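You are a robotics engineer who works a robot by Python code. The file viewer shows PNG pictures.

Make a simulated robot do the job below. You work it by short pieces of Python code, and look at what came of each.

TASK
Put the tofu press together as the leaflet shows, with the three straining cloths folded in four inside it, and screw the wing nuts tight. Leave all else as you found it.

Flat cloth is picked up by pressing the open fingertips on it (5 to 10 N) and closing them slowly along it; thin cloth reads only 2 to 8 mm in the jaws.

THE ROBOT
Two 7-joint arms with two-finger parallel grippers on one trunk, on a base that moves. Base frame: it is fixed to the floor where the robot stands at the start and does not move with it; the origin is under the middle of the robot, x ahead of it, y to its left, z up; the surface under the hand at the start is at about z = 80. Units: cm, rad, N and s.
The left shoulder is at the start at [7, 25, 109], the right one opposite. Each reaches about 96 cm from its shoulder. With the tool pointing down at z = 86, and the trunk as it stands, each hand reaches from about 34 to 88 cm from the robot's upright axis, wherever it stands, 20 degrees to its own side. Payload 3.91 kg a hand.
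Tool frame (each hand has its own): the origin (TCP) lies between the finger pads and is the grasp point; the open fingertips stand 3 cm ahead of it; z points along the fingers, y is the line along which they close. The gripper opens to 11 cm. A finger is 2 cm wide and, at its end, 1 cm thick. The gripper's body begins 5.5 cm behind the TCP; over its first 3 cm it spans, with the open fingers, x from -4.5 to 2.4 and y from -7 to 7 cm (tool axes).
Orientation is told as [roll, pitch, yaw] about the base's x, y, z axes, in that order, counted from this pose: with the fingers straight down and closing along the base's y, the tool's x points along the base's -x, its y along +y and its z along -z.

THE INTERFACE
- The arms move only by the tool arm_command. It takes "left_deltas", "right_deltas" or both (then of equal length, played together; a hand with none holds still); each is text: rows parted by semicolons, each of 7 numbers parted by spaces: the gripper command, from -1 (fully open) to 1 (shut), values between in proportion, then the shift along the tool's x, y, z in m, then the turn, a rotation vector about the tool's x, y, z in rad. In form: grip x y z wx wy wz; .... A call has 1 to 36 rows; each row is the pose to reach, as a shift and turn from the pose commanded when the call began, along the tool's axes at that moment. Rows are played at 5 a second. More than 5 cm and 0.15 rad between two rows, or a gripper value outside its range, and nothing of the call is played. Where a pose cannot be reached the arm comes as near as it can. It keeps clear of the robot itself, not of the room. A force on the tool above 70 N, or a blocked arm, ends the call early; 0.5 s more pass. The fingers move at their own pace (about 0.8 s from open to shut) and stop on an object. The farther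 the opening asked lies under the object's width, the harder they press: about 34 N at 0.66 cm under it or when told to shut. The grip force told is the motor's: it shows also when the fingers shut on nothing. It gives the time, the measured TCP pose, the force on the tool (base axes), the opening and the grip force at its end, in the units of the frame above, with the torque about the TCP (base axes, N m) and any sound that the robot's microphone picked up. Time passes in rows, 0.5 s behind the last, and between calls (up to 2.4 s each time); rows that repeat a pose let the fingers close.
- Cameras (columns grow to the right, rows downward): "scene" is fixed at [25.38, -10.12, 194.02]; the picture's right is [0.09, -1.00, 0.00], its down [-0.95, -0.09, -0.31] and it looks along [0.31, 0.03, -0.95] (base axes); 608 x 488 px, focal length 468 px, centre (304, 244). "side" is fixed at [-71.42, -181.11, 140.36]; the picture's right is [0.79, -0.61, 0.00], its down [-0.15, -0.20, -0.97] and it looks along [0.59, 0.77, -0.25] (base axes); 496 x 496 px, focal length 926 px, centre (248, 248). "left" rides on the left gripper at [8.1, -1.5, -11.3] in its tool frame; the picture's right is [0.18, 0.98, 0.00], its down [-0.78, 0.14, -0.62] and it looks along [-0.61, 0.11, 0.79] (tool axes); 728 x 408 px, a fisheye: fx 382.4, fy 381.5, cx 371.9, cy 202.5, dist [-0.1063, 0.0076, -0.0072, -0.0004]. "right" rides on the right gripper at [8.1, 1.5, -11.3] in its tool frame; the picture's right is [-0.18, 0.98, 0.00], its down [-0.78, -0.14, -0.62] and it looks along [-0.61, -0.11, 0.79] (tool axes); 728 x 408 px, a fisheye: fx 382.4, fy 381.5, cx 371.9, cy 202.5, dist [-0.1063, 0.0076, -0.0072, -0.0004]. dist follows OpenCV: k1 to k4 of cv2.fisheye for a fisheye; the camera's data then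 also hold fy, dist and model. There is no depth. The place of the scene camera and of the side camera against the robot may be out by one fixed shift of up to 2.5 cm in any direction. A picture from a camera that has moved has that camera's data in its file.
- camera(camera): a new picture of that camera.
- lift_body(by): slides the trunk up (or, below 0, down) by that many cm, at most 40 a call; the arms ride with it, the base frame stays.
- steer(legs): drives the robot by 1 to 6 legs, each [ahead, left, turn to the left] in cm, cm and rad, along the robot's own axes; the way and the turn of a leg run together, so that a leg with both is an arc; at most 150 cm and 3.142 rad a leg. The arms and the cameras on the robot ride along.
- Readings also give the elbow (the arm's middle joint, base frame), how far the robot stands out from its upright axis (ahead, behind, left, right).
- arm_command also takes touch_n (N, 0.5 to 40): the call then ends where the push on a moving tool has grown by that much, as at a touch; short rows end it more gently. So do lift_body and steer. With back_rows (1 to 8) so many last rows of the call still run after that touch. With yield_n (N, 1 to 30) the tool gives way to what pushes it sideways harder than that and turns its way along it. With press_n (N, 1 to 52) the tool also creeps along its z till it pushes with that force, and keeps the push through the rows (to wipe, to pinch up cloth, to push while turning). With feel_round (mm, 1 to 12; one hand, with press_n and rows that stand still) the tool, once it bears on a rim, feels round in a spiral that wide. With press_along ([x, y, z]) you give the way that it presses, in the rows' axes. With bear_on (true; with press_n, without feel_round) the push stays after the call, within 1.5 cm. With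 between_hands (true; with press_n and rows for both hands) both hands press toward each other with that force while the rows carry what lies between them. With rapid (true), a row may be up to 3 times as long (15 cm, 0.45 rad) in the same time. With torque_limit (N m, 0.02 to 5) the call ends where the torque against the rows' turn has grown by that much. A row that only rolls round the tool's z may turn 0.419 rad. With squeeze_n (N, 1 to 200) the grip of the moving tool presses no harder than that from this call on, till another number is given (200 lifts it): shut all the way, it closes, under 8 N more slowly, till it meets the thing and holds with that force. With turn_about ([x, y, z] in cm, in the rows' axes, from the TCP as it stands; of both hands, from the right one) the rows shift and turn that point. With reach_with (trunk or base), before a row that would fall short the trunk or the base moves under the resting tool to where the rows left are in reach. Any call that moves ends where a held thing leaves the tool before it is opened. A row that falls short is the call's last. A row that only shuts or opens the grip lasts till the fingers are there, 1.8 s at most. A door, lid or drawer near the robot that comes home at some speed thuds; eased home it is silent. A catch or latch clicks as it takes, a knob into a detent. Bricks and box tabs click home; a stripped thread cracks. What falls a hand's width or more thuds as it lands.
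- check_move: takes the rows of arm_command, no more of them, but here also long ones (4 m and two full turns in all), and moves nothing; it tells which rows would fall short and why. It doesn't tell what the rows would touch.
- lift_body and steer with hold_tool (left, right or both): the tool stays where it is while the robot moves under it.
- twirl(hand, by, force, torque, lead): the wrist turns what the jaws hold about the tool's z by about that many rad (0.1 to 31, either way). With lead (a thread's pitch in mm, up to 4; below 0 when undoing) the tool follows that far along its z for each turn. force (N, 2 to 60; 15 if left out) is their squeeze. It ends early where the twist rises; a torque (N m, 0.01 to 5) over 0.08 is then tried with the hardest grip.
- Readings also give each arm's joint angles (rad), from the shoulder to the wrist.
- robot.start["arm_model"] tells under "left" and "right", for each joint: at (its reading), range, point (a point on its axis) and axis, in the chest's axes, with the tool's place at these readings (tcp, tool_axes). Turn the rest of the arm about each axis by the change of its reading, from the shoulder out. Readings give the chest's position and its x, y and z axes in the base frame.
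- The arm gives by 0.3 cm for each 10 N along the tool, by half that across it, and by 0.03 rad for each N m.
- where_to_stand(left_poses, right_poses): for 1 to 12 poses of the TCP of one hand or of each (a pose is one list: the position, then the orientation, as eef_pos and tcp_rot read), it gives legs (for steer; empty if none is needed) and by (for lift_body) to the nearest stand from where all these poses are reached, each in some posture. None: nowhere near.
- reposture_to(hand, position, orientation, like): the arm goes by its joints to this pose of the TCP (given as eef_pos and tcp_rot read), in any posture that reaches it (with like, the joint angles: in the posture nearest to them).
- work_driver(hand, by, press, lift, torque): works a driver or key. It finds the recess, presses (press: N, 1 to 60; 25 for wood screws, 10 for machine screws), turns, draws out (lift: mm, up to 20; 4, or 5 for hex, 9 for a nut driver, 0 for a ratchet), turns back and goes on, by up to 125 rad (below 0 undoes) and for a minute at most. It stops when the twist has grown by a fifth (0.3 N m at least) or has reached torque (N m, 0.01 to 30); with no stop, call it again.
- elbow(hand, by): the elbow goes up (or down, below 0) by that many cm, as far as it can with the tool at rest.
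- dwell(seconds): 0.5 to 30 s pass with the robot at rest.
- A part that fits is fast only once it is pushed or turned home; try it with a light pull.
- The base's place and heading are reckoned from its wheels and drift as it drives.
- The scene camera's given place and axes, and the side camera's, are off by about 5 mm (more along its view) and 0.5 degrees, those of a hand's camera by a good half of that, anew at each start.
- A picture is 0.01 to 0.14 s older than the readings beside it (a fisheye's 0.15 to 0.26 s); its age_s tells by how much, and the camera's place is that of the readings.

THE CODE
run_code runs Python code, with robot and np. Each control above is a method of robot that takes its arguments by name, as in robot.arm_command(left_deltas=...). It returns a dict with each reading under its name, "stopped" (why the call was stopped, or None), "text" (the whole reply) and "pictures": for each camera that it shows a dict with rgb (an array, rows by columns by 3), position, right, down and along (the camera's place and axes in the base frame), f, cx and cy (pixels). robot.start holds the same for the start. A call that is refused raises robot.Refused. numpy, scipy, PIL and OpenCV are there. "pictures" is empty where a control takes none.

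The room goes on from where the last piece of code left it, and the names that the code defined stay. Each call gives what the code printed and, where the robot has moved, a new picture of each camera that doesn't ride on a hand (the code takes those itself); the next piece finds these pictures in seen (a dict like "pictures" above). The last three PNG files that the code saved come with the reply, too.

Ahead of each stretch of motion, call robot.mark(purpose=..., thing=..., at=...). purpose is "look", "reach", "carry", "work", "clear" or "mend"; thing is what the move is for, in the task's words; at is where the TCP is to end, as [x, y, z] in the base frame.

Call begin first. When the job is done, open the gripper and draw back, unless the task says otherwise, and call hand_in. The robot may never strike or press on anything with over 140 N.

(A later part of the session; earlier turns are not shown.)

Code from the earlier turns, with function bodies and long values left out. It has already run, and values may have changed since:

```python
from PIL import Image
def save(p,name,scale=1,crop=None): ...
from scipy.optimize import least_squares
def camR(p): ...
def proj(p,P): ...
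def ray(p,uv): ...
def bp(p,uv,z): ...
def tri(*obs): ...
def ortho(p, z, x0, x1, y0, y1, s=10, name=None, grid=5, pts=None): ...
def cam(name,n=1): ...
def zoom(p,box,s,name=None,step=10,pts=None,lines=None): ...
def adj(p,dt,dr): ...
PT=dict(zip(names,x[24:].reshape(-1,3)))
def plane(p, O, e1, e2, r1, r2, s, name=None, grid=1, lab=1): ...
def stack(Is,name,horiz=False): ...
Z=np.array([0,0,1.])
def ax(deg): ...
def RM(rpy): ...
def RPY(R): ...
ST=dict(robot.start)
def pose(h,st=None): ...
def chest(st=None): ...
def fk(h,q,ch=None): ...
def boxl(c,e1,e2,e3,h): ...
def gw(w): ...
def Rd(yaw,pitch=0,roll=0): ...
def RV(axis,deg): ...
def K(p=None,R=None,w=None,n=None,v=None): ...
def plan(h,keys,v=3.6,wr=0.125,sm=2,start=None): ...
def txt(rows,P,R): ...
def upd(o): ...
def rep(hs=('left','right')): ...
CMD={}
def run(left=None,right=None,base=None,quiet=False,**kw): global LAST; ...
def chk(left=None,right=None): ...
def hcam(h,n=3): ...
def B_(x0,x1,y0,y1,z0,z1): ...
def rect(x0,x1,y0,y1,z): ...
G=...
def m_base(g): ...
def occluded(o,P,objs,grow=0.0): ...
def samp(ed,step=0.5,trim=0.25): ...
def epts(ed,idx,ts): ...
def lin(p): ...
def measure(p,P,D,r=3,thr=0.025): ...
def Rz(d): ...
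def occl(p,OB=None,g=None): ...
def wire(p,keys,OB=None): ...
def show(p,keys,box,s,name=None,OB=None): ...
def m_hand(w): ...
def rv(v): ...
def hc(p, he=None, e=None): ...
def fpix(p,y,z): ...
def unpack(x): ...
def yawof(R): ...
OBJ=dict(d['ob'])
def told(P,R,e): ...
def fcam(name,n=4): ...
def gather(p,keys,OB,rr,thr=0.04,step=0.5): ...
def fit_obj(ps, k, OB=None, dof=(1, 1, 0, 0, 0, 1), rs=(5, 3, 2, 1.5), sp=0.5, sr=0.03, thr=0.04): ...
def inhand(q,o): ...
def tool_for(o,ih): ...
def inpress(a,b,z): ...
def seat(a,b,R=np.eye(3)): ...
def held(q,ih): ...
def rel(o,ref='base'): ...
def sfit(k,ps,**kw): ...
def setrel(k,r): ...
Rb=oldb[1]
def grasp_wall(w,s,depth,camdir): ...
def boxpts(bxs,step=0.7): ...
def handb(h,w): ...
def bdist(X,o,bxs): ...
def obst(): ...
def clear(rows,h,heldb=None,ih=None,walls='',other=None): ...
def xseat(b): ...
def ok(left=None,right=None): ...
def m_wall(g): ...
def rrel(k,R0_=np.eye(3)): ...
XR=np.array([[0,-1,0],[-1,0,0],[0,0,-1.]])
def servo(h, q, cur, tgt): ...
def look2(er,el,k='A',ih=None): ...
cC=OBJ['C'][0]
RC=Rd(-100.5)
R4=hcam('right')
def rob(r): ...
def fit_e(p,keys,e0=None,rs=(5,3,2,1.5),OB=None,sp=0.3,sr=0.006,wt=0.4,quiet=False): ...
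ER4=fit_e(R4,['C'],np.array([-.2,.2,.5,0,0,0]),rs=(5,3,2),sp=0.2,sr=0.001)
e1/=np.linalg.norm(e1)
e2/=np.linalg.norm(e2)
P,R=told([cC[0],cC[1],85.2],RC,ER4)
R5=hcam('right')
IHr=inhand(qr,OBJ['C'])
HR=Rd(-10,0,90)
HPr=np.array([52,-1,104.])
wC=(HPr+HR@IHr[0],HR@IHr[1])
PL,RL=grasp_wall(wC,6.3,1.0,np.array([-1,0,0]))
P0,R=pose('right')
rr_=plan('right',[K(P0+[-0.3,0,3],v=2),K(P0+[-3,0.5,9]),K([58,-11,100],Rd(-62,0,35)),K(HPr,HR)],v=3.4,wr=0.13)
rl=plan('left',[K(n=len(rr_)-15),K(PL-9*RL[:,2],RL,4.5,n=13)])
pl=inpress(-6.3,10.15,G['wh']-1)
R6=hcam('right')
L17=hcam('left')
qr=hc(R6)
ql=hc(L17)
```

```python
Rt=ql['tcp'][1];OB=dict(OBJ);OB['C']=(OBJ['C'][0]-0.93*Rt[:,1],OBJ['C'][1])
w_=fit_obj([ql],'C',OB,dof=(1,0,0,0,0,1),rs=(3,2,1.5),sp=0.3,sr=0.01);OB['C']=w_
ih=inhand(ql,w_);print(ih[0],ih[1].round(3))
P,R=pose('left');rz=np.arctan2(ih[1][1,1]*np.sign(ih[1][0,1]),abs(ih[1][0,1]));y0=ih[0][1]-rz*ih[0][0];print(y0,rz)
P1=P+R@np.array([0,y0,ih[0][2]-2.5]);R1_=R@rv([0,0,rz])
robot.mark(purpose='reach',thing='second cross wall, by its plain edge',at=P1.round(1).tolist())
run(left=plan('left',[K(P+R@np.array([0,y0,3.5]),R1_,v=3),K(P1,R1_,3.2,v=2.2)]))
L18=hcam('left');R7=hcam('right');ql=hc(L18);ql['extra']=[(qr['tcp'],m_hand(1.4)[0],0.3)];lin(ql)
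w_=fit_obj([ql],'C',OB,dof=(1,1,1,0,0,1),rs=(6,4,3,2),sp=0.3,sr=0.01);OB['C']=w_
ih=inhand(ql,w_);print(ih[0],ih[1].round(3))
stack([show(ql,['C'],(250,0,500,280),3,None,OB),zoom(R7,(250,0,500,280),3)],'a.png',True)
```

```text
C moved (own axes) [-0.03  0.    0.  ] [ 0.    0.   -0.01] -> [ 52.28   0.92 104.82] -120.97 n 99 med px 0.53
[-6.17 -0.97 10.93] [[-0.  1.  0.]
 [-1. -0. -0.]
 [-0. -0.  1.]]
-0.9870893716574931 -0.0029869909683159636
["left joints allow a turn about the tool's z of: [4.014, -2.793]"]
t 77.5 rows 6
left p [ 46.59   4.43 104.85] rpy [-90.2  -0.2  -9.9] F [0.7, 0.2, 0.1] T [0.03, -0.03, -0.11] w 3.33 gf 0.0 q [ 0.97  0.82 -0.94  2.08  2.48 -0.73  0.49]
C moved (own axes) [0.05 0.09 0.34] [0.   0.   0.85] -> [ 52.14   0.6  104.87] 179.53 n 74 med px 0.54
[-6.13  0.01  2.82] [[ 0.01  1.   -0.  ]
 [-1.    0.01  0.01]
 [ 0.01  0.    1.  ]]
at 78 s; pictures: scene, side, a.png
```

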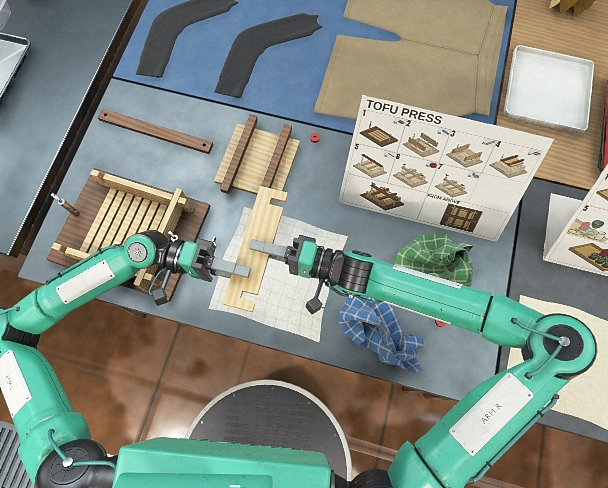

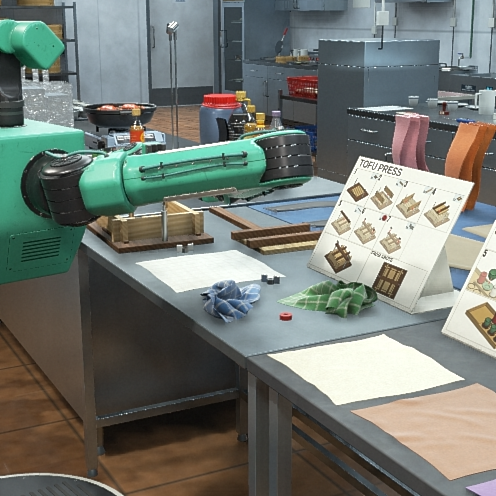

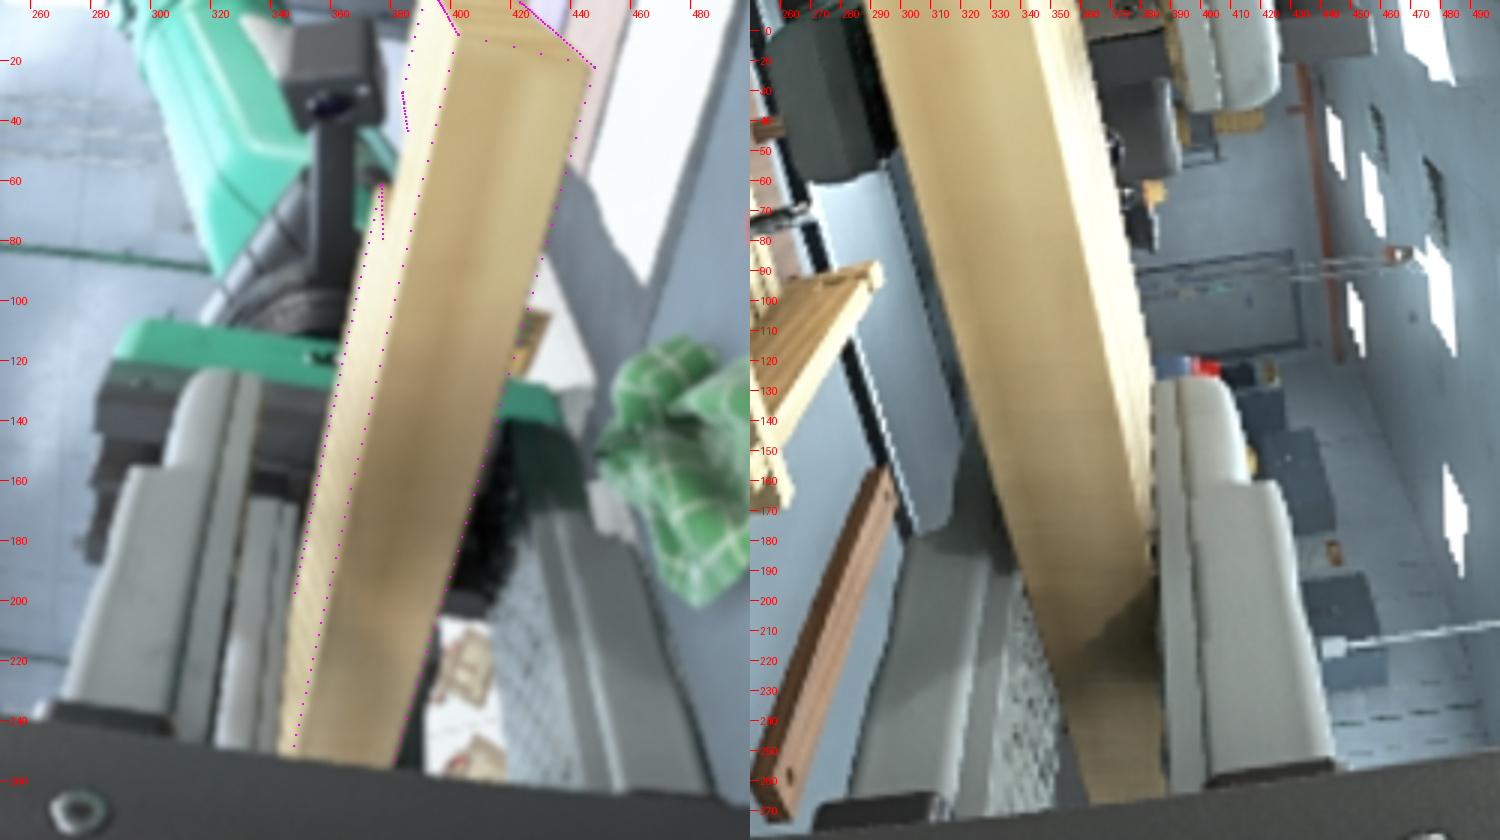

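```python
P,R=pose('left');P1=P+R@np.array([0.2,0.07,0.65]);R1_=R@rv([0,0,0.007])
run(left=[(P1,R1_,gw(3.0))]+[(P1,R1_,1.0)]*3);rep(['right'])
assert abs(ST['left_width']-1.37)<0.15
IHl=(np.array([-6.33,0,2.1]),np.array([[0,1,0],[-1,0,0],[0,0,1.]]))
Pt,Rt=told(*tool_for(xseat(10.15),IHl),np.array([0.05,0,-0.2,0,0.006,0]))
P0,R=pose('right')
rr_=[(P0,R,gw(3.5))]*2+plan('right',[K(P0-6*R[:,2],v=2.5),K([51.5,-14,101],Rd(-45,0,50)),K([51.3,-13,97],Rd(-101),5)],start=(P0,R,gw(3.5)),wr=0.13)
rl=plan('left',[K(n=5),K([48,17,106],Rd(-11,0,-55)),K([53,36,105.5],Rd(-13,0,-15)),K(Pt+[0,-1,15.5],Rt,v=3),K(Pt+[0,0,12],v=3),K(Pt+[0,0,7],v=2.2)])
clear(rl[5:],'left',m_wall(G)[0],IHl,'ABD',rr_[5:]);print(len(rl),len(rr_))
assert ok(rl,rr_)
robot.mark(purpose='carry',thing='second cross wall of the tofu press',at=Pt.round(1).tolist())
run(left=rl,right=rr_)
L19=hcam('left');OBJ['C']=held(hc(L19),IHl)
E19=fit_e(L19,['base','B','D','A'],np.array([0.05,0,-0.2,0,0.006,0]),rs=(6,4,3,2));ql=hc(L19,None,E19);OBJ['C']=held(ql,IHl)
sfit('C',[ql],dof=(1,1,1,1,0,1),rs=(6,4,3,2),sp=0.15,sr=0.005,thr=0.03);rrel('C',XR);print(inhand(ql,OBJ['C'])[0])
show(ql,['base','B','D','A','C'],(60,0,560,280),3,'a.png')
```

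```text
["left joints allow a turn about the tool's z of: [3.84, -2.793]"]
t 78.6 rows 4
left p [ 46.36   3.94 104.67] rpy [-90.   -0.5  -9.7] F [0.7, 2.6, 0.0] T [-0.01, 0.01, 0.02] w 1.37 gf 34.0 q [ 0.97  0.81 -0.94  2.08  2.46 -0.72  0.5 ]
right p [ 51.98  -1.07 104.01] rpy [90.3  0.1 -9.8] F [0.4, -2.5, -0.7] T [0.11, -0.02, 0.05] w 1.37 gf 33.9 q [ 1.83  0.81 -2.01  2.1  -2.   -0.35 -1.14]
{'hand-D': (3.9, 19), 'held-posts': (3.1, 18), 'held-B': (1.3, 19), 'held-D': (1.2, 19), 'held-otherhand': (2.8, 0)}
25 24
["left joints allow a turn about the tool's z of: [3.142, -2.793]", "right joints allow a turn about the tool's z of: [3.491, -2.793]"]
t 85.0 rows 25
left p [56.59 48.09 94.72] rpy [ -0.1  -0.2 -13.2] F [0.4, -0.1, -1.1] T [0.03, 0.13, 0.01] w 1.37 gf 34.7 q [ 1.42  1.22 -1.24  1.68  1.53 -1.76  0.22]
right p [ 51.3  -12.86  97.03] rpy [  -0.1   -0.3 -101.2] F [0.3, -0.2, -0.2] T [0.03, 0.04, 0.0] w 4.97 gf 0.0 q [ 2.21  0.55 -2.15  1.97 -1.13  1.21 -0.2 ]
e [ 0.06  0.05 -0.2 ] [0.37 0.34 0.04] n 650 med px 0.22
C moved (own axes) [-0.02  0.1  -0.08] [0.04 0.   0.07] -> [62.71 46.75 92.48] -103.22 n 42 med px 0.37
  rel C [-0.09 10.13 10.3 ] [0.17 0.15 0.15]
[-6.23  0.02  2.02]
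at 85 s; pictures: scene, side, a.png
```

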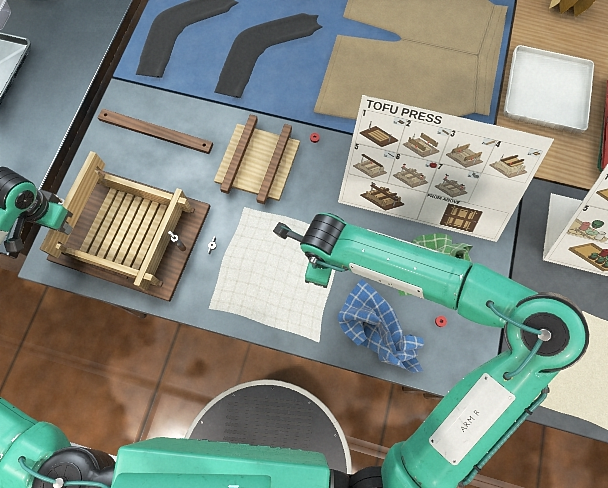

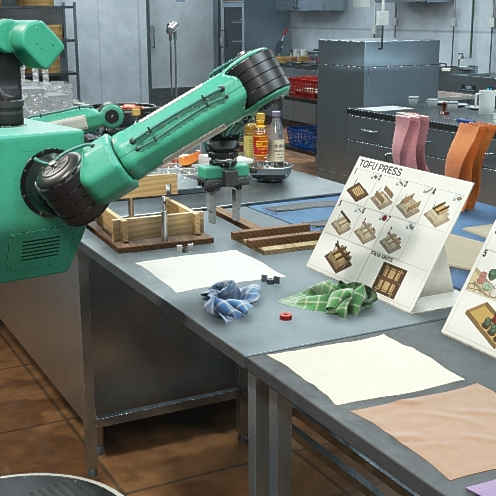

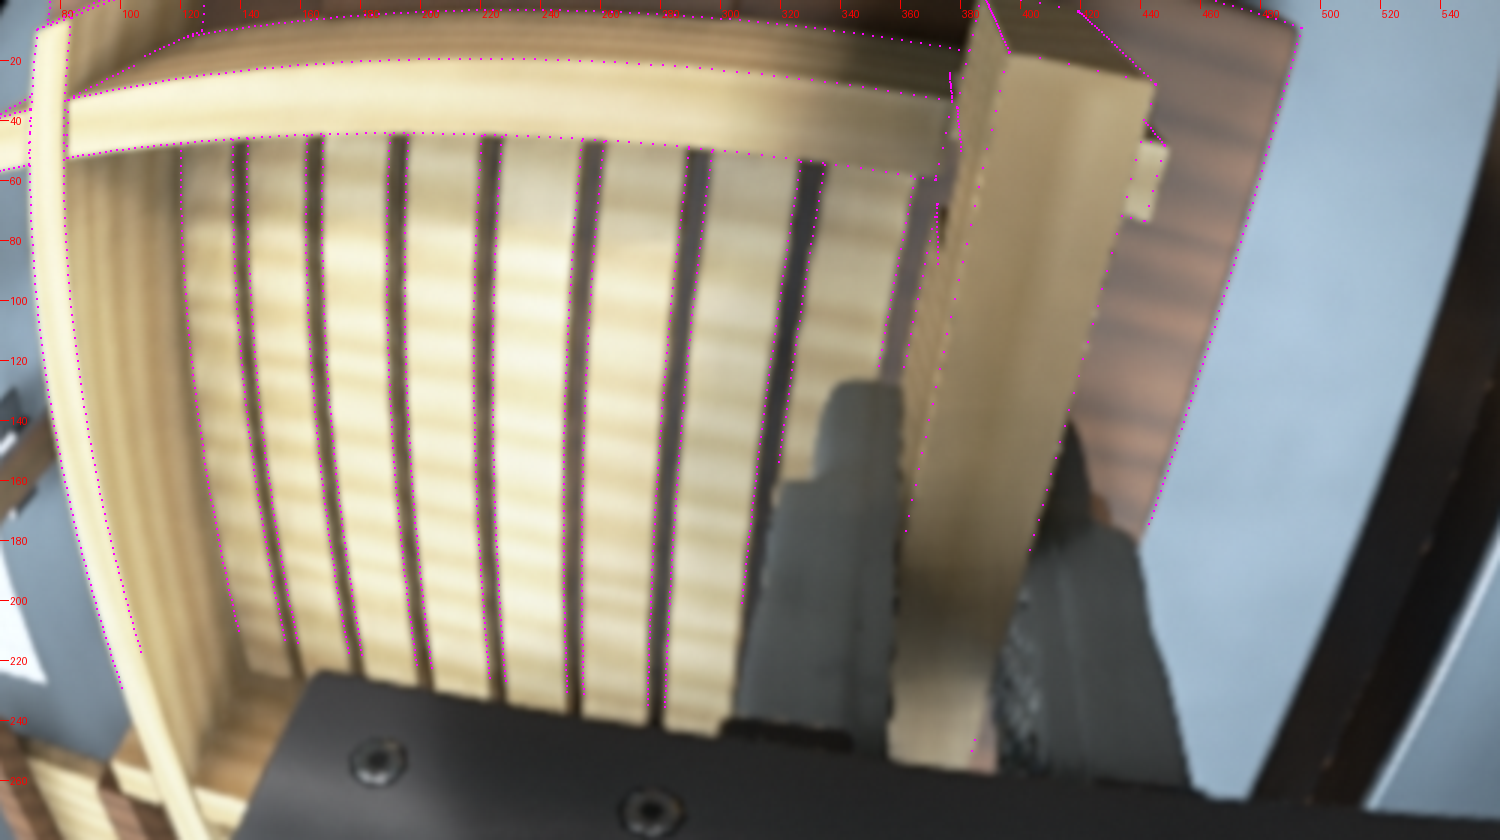

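```python
IHl=inhand(ql,OBJ['C'])
P,R=servo('left',ql,OBJ['C'],(inpress(0.0,10.16,6.8),Rb@XR));P0=pose('left')[0]
run(left=plan('left',[K([P[0],P[1],P0[2]-0.8],R,n=1),K(P,R,v=1.5)],sm=1))
L20=hcam('left');OBJ['C']=held(hc(L20,None,E19),IHl)
E20=fit_e(L20,['base','B','D','A'],E19,rs=(3,2));ql=hc(L20,None,E20);OBJ['C']=held(ql,IHl);rrel('C',XR)
SC3=fcam('scene',6);SC3['extra']=[(ql['tcp'],handb('left',1.4),0.5)];lin(SC3)
o=fit_obj([SC3],'C',dof=(1,1,0,0,0,0),rs=(1.5,1.5));print(rel(o)[0])
SD3=fcam('side',6)
stack([show(ql,['D','C'],(330,0,490,200),4),show(SC3,['C','B','D'],(30,150,130,270),6.6)],'a.png',True)
```

```text
["left joints allow a turn about the tool's z of: [3.142, -2.793]"]
t 86.3 rows 4
left p [56.68 48.13 91.16] rpy [  0.   -0.5 -13.7] F [0.8, -0.3, -1.5] T [0.04, 0.12, 0.01] w 1.37 gf 33.6 q [ 1.36  1.23 -1.27  1.68  1.51 -1.67  0.2 ]
e [ 0.   -0.01 -0.07] [ 0.54  0.49 -0.06] n 524 med px 0.22
  rel C [-0.05 10.05  6.87] [ 0.41  0.11 -0.47]
C moved (own axes) [-0.15  0.03  0.  ] [0. 0. 0.] -> [62.75 46.83 89.05] -103.83 n 123 med px 0.19
[-0.08 10.21  6.87]
at 86 s; pictures: scene, side, a.png
```

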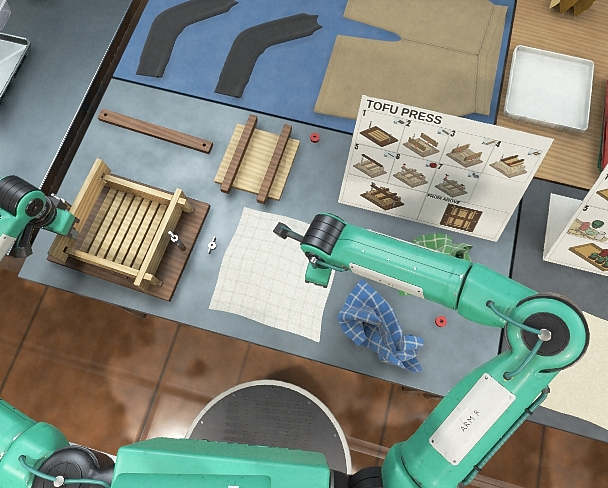

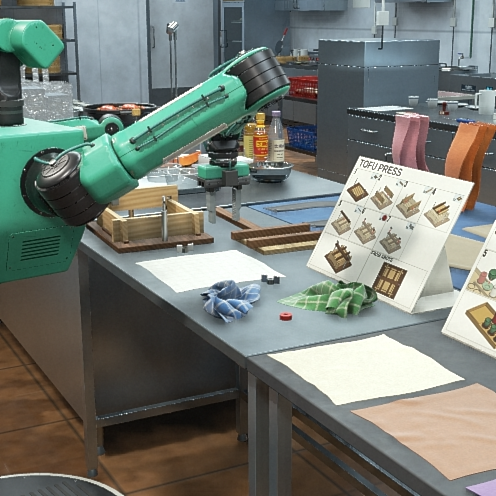

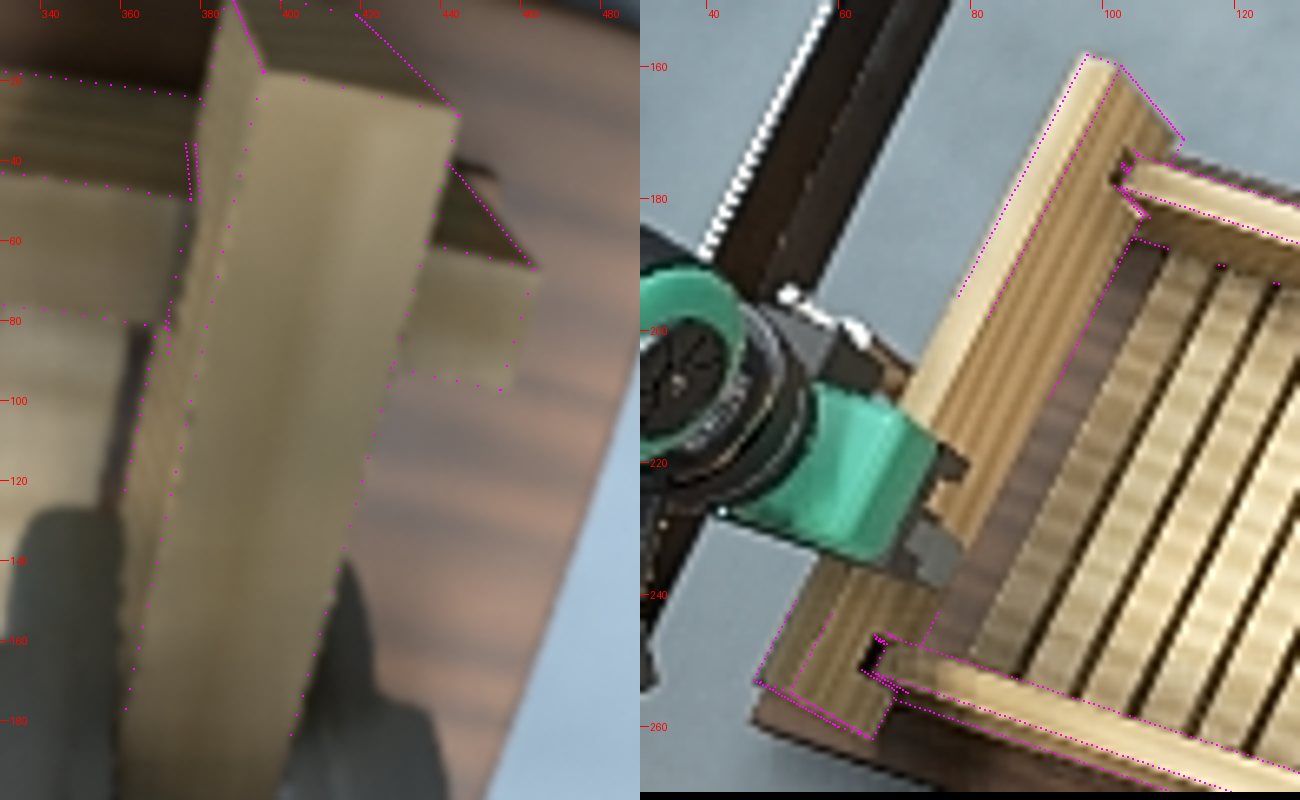

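```python
P,R=pose('left');P1=P+Rb@np.array([0.07,0.03,0]);R1_=Rz(0.25)@R
run(left=[(P1+[0,0,-z],R1_,1.0) for z in np.arange(0.3,4.45,0.3)],touch_n=6)
L21=hcam('left');OBJ['C']=held(hc(L21,None,E20),IHl)
E21=fit_e(L21,['base','D','A'],E20,rs=(3,2));ql=hc(L21,None,E21);OBJ['C']=held(ql,IHl);rrel('C',XR)
SD3=fcam('side',4)
stack([zoom(ql,(300,0,500,200),3.5),zoom(SD3,(80,180,220,260),8)],'a.png',True)
```

```text
STOPPED: stopped in row 6 (left hand): the force on the tool changed by as much as was asked; the commanded pose now lies on the row's line, as far along as the tool got
["left joints allow a turn about the tool's z of: [3.142, -2.793]", "stopped in row 6 (left hand): the force on the tool changed by as much as was asked; the commanded pose now lies on the row's line, as far along as the tool got"]
t 88.0 rows 14
left p [56.79 48.19 89.96] rpy [ -0.1  -0.4 -13.2] F [1.1, 0.3, -0.8] T [0.05, 0.13, -0.01] w 1.37 gf 33.9 q [ 1.34  1.23 -1.27  1.68  1.5  -1.65  0.21]
e [ 0.   -0.05 -0.04] [ 0.49  0.46 -0.01] n 497 med px 0.25
  rel C [ 0.05 10.16  5.7 ] [0.26 0.12 0.1 ]
at 88 s; pictures: scene, side, a.png
```

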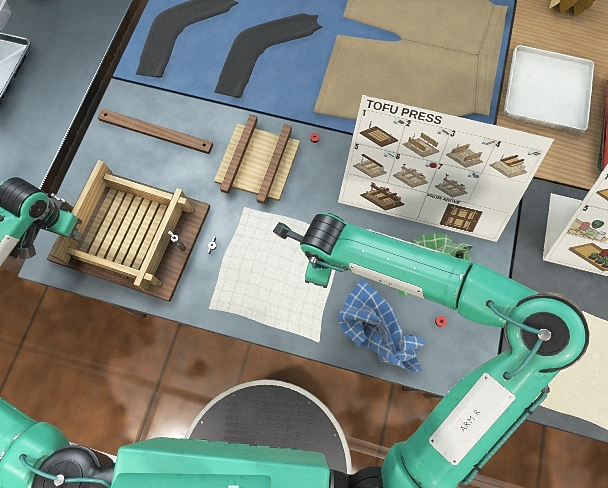

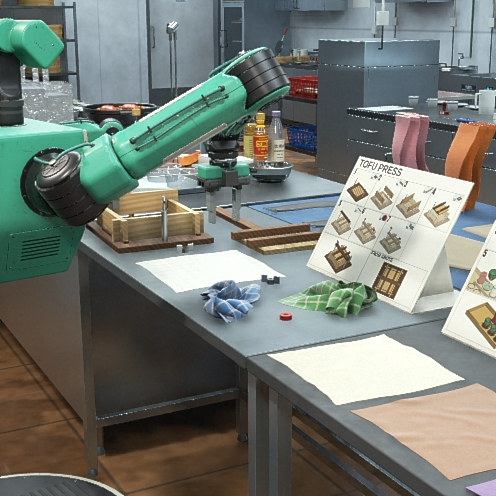

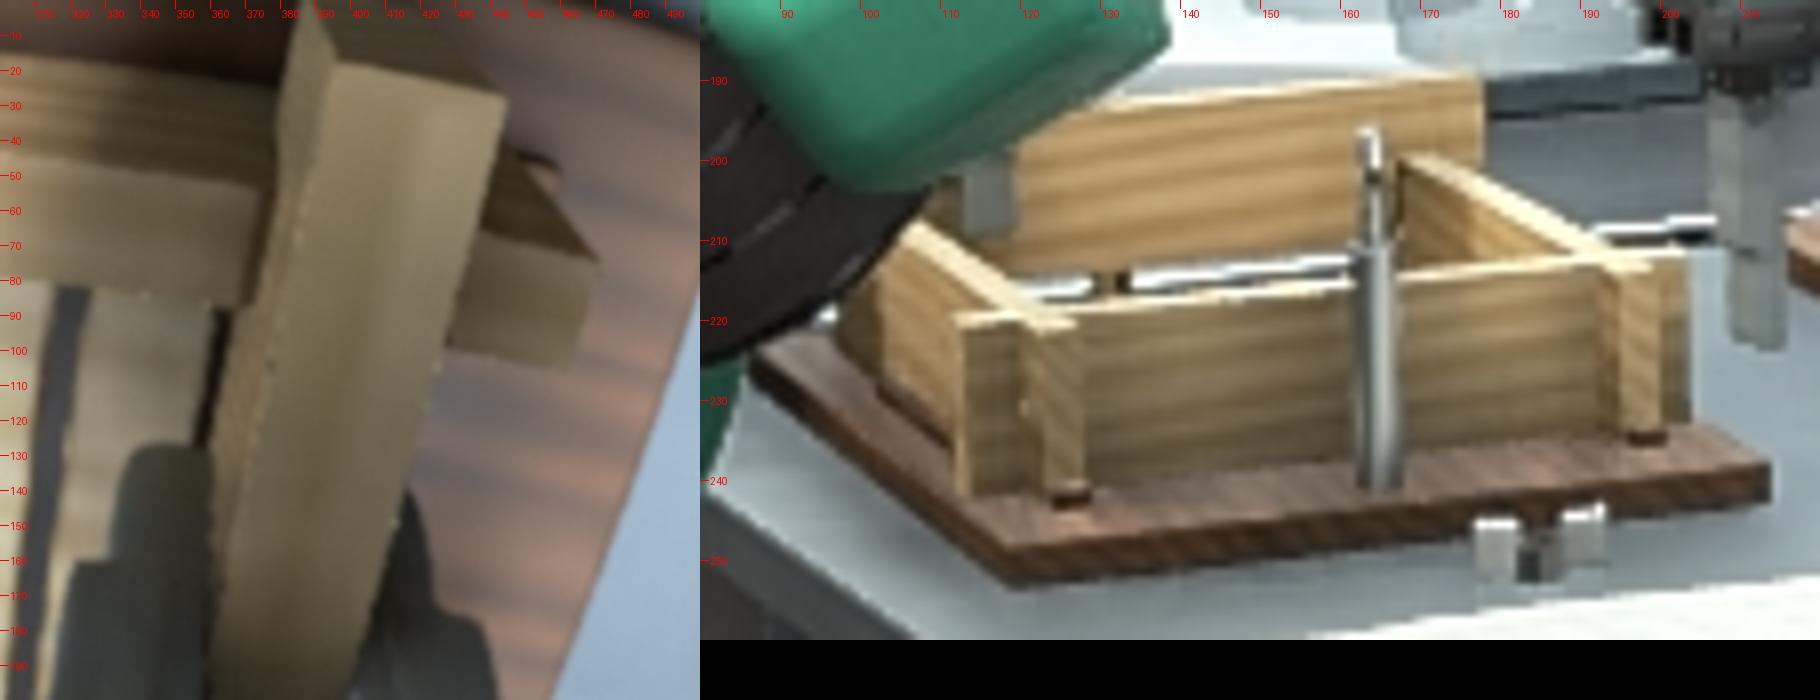

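```python
P,R=pose('left');P1=P+Rb@np.array([0.0,0.06,0])
run(left=[(P1+[0,0,-z],R,1.0) for z in(0.1,0.25,0.4,0.5,0.5,0.5)])
```

```text
["left joints allow a turn about the tool's z of: [3.142, -2.793]"]
t 89.3 rows 6
left p [56.8  48.2  89.53] rpy [ -0.1  -0.3 -13.2] F [0.6, -0.1, -0.8] T [0.11, 0.13, -0.02] w 1.37 gf 33.9 q [ 1.34  1.23 -1.28  1.68  1.5  -1.64  0.21]
at 89 s; pictures: scene, side
```

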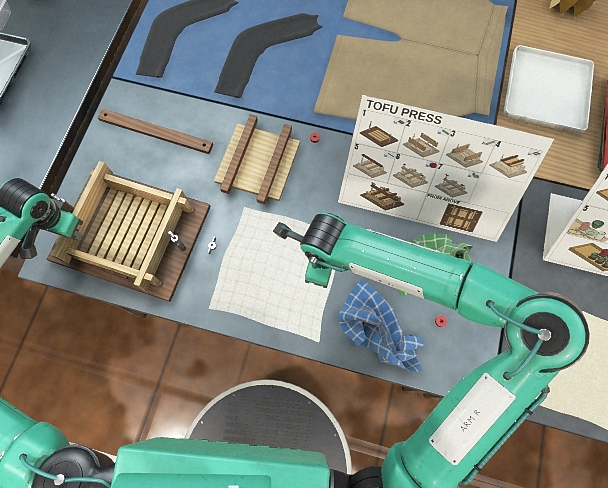

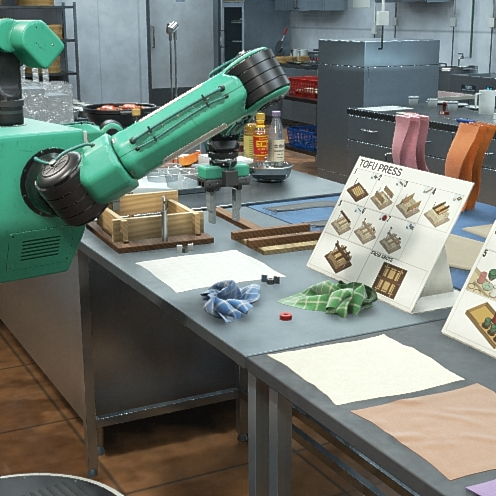

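```python
Pc,Rc,_=CMD['left']
run(left=[(Pc+[0,0,-z],Rc,1.0) for z in np.arange(0.3,2.75,0.3)],base={'left':(Pc,Rc)},touch_n=7)
L21=hcam('left');OBJ['C']=held(hc(L21,None,E21),IHl)
E21=fit_e(L21,['base','D','A'],E21,rs=(3,2));ql=hc(L21,None,E21);OBJ['C']=held(ql,IHl);rrel('C',XR)
SD3=fcam('side',4)
stack([zoom(ql,(300,0,500,200),3),zoom(SD3,(80,180,220,260),7)],'a.png',True)
```

```text
STOPPED: stopped in row 9 (left hand): the force on the tool changed by as much as was asked; the commanded pose now lies on the row's line, as far along as the tool got
["left joints allow a turn about the tool's z of: [3.142, -2.793]", "stopped in row 9 (left hand): the force on the tool changed by as much as was asked; the commanded pose now lies on the row's line, as far along as the tool got"]
t 91.9 rows 9
left p [56.81 48.24 87.2 ] rpy [ -0.1  -0.4 -13.2] F [0.0, -0.3, 1.3] T [0.01, -0.21, 0.03] w 1.37 gf 34.0 q [ 1.3   1.23 -1.28  1.68  1.48 -1.6   0.21]
e [-0.04 -0.02 -0.05] [ 0.37  0.51 -0.13] n 376 med px 0.26
  rel C [ 0.01 10.21  2.92] [ 0.13  0.15 -0.02]
at 92 s; pictures: scene, side, a.png
```

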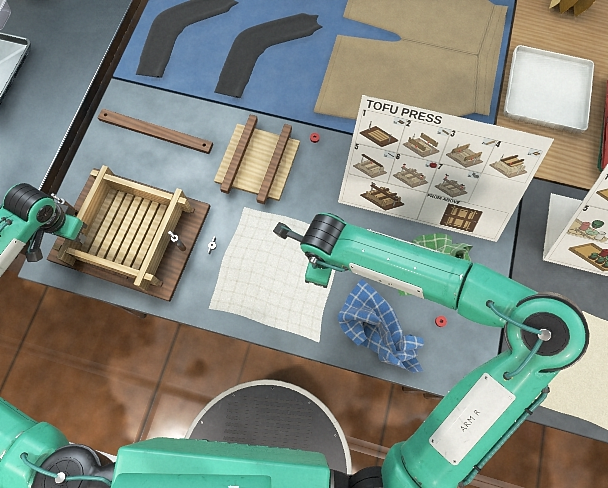

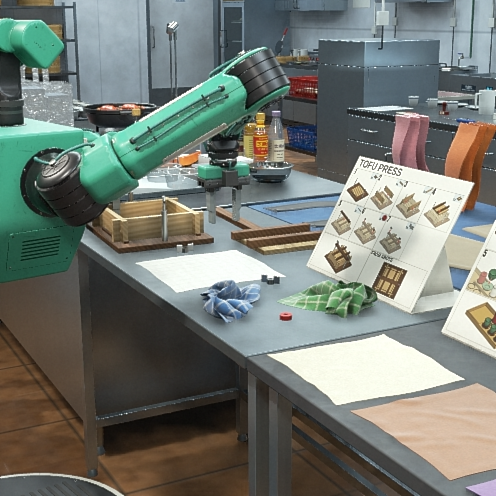

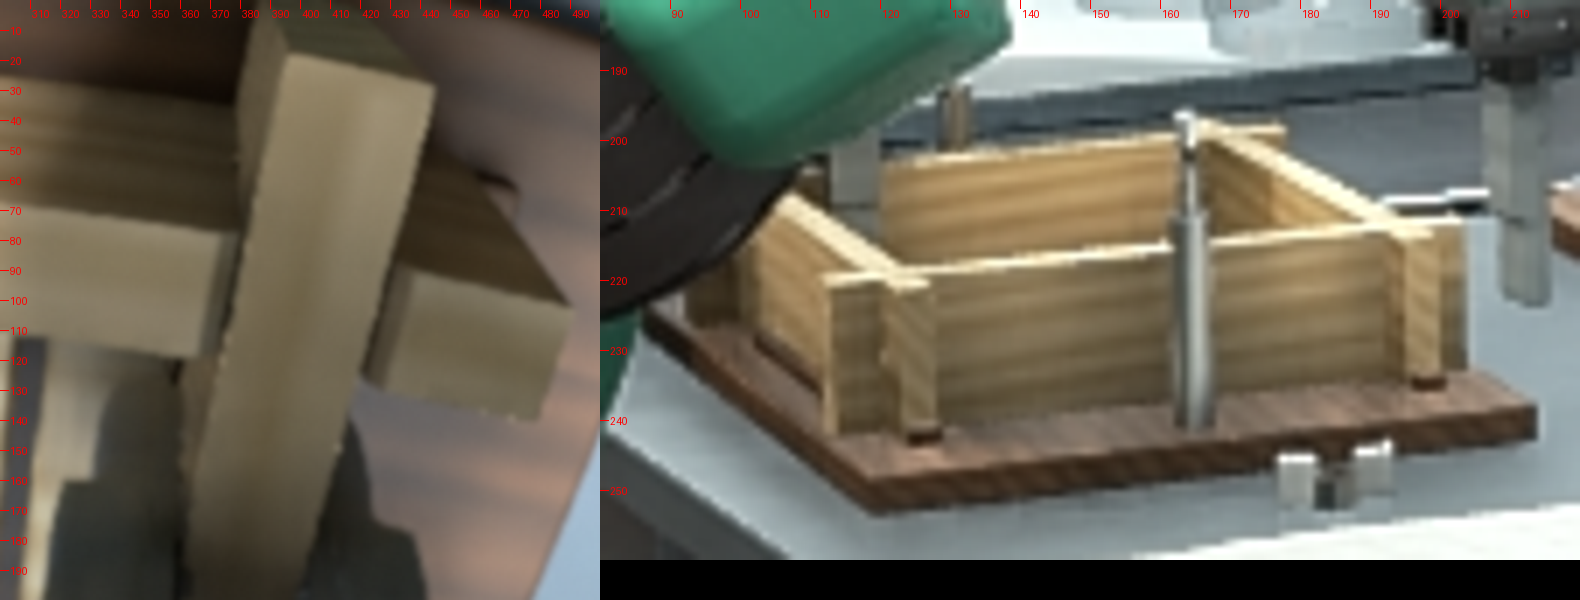

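```python
OBJ['C']=xseat(10.18)
P0,R=pose('left');RW=Rd(-101.7)
WLp=np.array([56.1,9.3,83.4]);WRp=np.array([51.5,-12.7,83.4])
rl=[(P0,R,gw(3.2))]*2+plan('left',[K(P0+[0,0,7]),K(P0+[-0.5,-1.5,13]),K([55,30,101.5],Rd(-60)),K([56,13,100.5],Rd(-95)),K(WLp+[0,0,11],RW,5)],start=(P0,R,gw(3.2)),v=4)
clear(rl[3:]+[(WLp,RW,gw(5))],'left',walls='ABCD',other=[(WRp,RW,gw(5))])
assert ok(rl)
robot.mark(purpose='reach',thing='white straining cloth',at=WLp.tolist())
run(left=rl)
L22=hcam('left');R8=hcam('right')
ortho(hc(L22),80.4,33,76,-24,20,18,'a.png',pts=[WLp,WRp]);ortho(hc(R8,None,np.array([-.2,.1,.55,0,0,0])),80.4,33,76,-24,20,18,'b.png',pts=[WLp,WRp])
stack([Image.open('a.png'),Image.open('b.png')],'a.png',True);import os;os.remove('b.png')
```

```text
{'hand-posts': (2.0, 18), 'hand-C': (0.9, 0), 'hand-D': (2.3, 0), 'hand-table': (0.1, 18)}
["left joints allow a turn about the tool's z of: [2.443, -3.491]"]
t 97.7 rows 21
left p [55.95  9.36 94.27] rpy [   0.     0.3 -101.8] F [0.4, 0.0, -0.6] T [0.01, 0.06, 0.01] w 5.08 gf 0.1 q [ 1.56  0.53 -1.43  1.8   1.58 -1.71 -0.51]
at 98 s; pictures: scene, side, a.png
```

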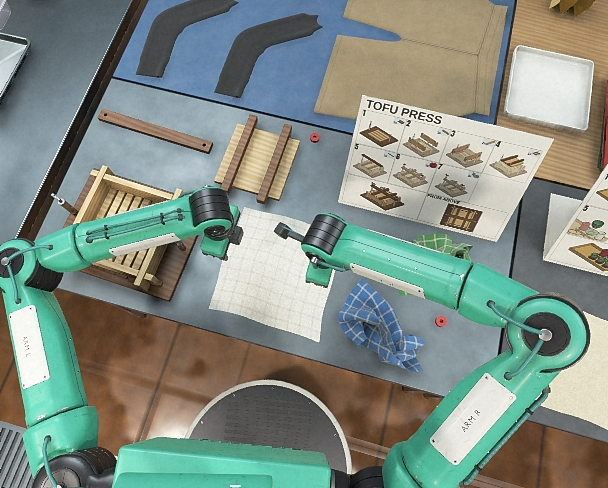

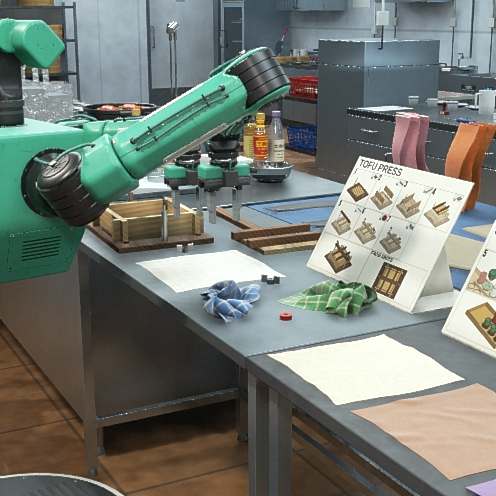

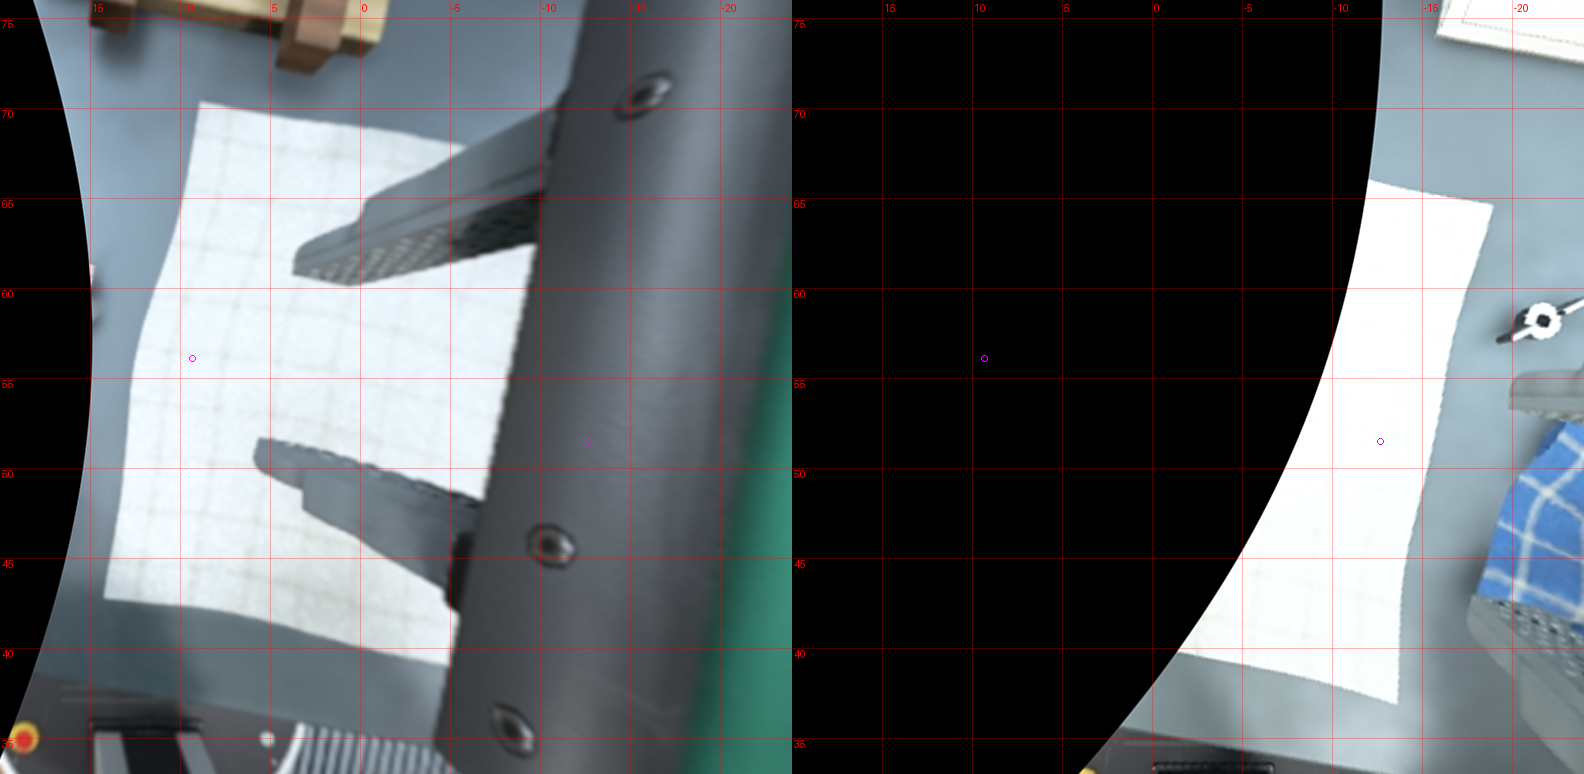

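```python
ZL,ZR=0.15,-0.55
pl=np.array([56.1,9.3,83.85+ZL]);pr=np.array([51.7,-12.7,83.85+ZR])
run(left=plan('left',[K(pl+[0,0,2],RW,n=3),K(pl,n=1.5)]),right=plan('right',[K(pr+[0,0,2],RW,n=3),K(pr,n=1.5)]))
def pinch(hs,w0,f=7,nhold=4,nclose=8):
    D={}
    for h in hs:
        P,R=pose(h);w=w0[h] if isinstance(w0,dict) else w0
        D[h]=[(P,R,gw(w))]*nhold+[(P,R,gw(x)) for x in np.linspace(w,0,nclose+1)[1:]]+[(P,R,1.0)]*2
    return run(**D,press_n=f)
robot.mark(purpose='work',thing='white straining cloth: pinch its middle line',at=WLp.tolist())
pinch(['left','right'],5)
L23=hcam('left');R9=hcam('right');SD3=fcam('side',2)
stack([zoom(L23,(100,0,640,280),1.5,None,0),zoom(R9,(100,0,640,280),1.5,None,0)],'a.png',True)
zoom(SD3,(120,200,310,310),6,'b.png')
```

```text
["left joints allow a turn about the tool's z of: [2.443, -3.491]", "right joints allow a turn about the tool's z of: [3.142, -2.793]"]
t 99.4 rows 7
left p [56.07  9.2  84.01] rpy [   0.    -0.3 -101.8] F [0.1, -0.3, -0.5] T [0.04, 0.03, 0.01] w 5.08 gf 0.0 q [ 1.42  0.54 -1.52  1.79  1.43 -1.56 -0.53]
right p [ 51.75 -12.68  83.3 ] rpy [  -0.1    0.1 -101.7] F [0.4, -0.2, -0.1] T [0.03, 0.06, 0.0] w 4.97 gf 0.0 q [ 1.95  0.5  -2.22  1.96 -1.4   1.03 -0.07]
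["left joints allow a turn about the tool's z of: [2.443, -3.665]", "right joints allow a turn about the tool's z of: [3.142, -2.793]"]
t 104.4 rows 14
left p [56.08  9.2  83.48] rpy [   0.4   -0.3 -101.9] F [0.9, -2.4, 6.0] T [0.07, 0.08, -0.01] w 0.2 gf 33.9 q [ 1.41  0.54 -1.52  1.78  1.42 -1.55 -0.53]
right p [ 51.73 -12.67  82.86] rpy [   0.     0.  -101.8] F [0.6, 1.5, 6.9] T [0.05, 0.03, 0.02] w 0.18 gf 32.5 q [ 1.94  0.5  -2.23  1.95 -1.41  1.03 -0.07]
at 104 s; pictures: scene, side, a.png, b.png
```

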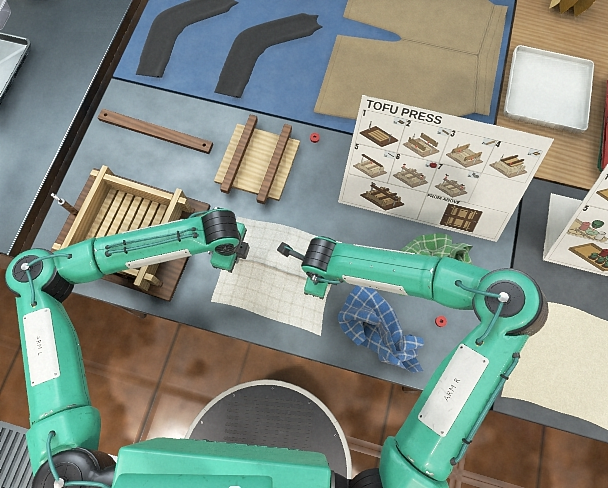

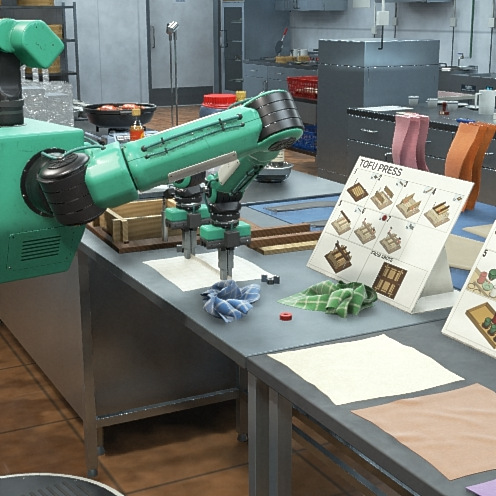

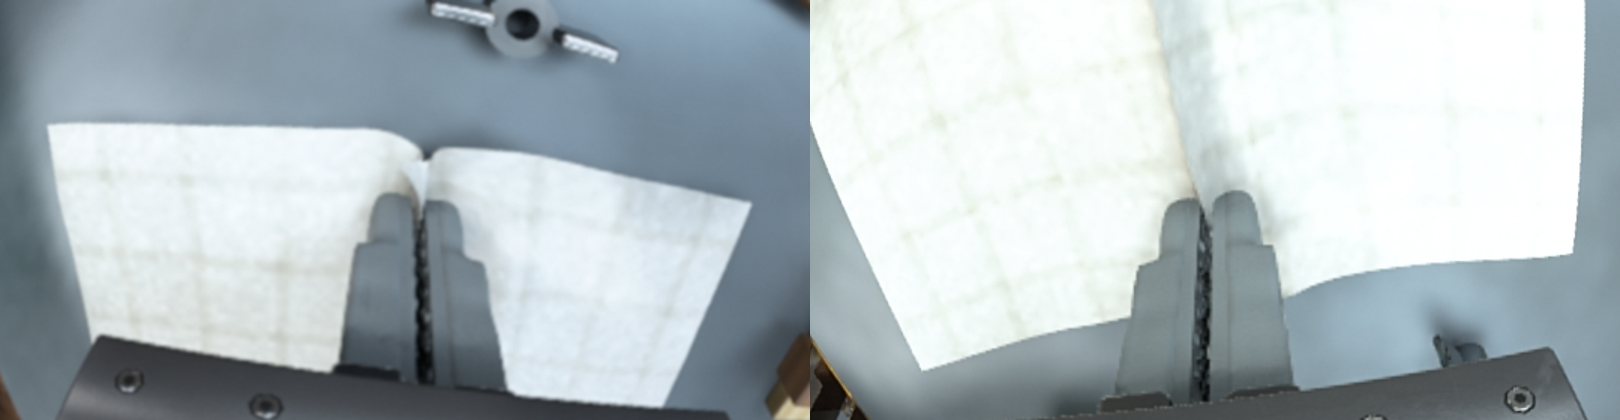

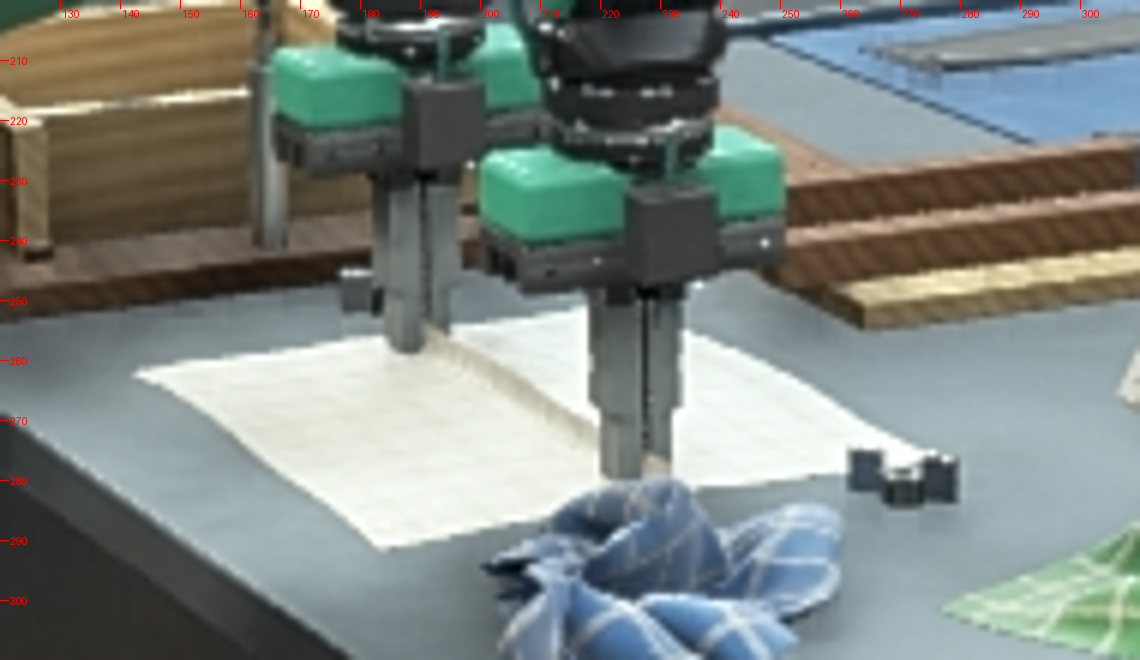

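```python
ca,cb=ax(-11.7)
PL0,RL0=pose('left');PR0,RR0=pose('right')
def both(offs,RL=None,RR=None,PLb=None,PRb=None,sm=2):
    # offs: (offset, rows[, opening])
    kl=[K((PL0 if PLb is None else PLb)+o[0],RL,o[2] if len(o)>2 else None,n=o[1]) for o in offs]
    kr=[K((PR0 if PRb is None else PRb)+o[0],RR,o[2] if len(o)>2 else None,n=o[1]) for o in offs]
    return plan('left',kl,sm=sm),plan('right',kr,sm=sm)
robot.mark(purpose='work',thing='white straining cloth: fold in half',at=(PL0+8*ca).round(1).tolist())
rl,rr_=both([(2*Z,1.5),(9*Z-2*ca,3.5),(15*Z-7.5*ca,4)],RW,RW)
run(left=rl,right=rr_)
L23=hcam('left');R9=hcam('right');SD3=fcam('side',2)
stack([zoom(L23,(100,0,640,280),1.5,None,0),zoom(R9,(100,0,640,280),1.5,None,0)],'a.png',True)
zoom(SD3,(110,170,300,310),5,'b.png')
```

```text
["left joints allow a turn about the tool's z of: [2.618, -3.316]", "right joints allow a turn about the tool's z of: [3.316, -3.142]"]
t 107.0 rows 11
left p [48.85 10.69 98.16] rpy [  -0.5    0.  -101.5] F [0.0, -1.6, -0.4] T [-0.01, 0.07, 0.01] w 0.2 gf 33.8 q [ 1.6   0.61 -1.37  2.01  1.69 -1.76 -0.36]
right p [ 44.37 -11.19  97.58] rpy [  -0.2    0.2 -101.9] F [0.5, 1.4, -0.2] T [0.06, 0.02, 0.0] w 0.18 gf 33.6 q [ 2.21  0.57 -2.06  2.15 -1.16  1.21  0.01]
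at 109 s; pictures: scene, side, a.png, b.png
```

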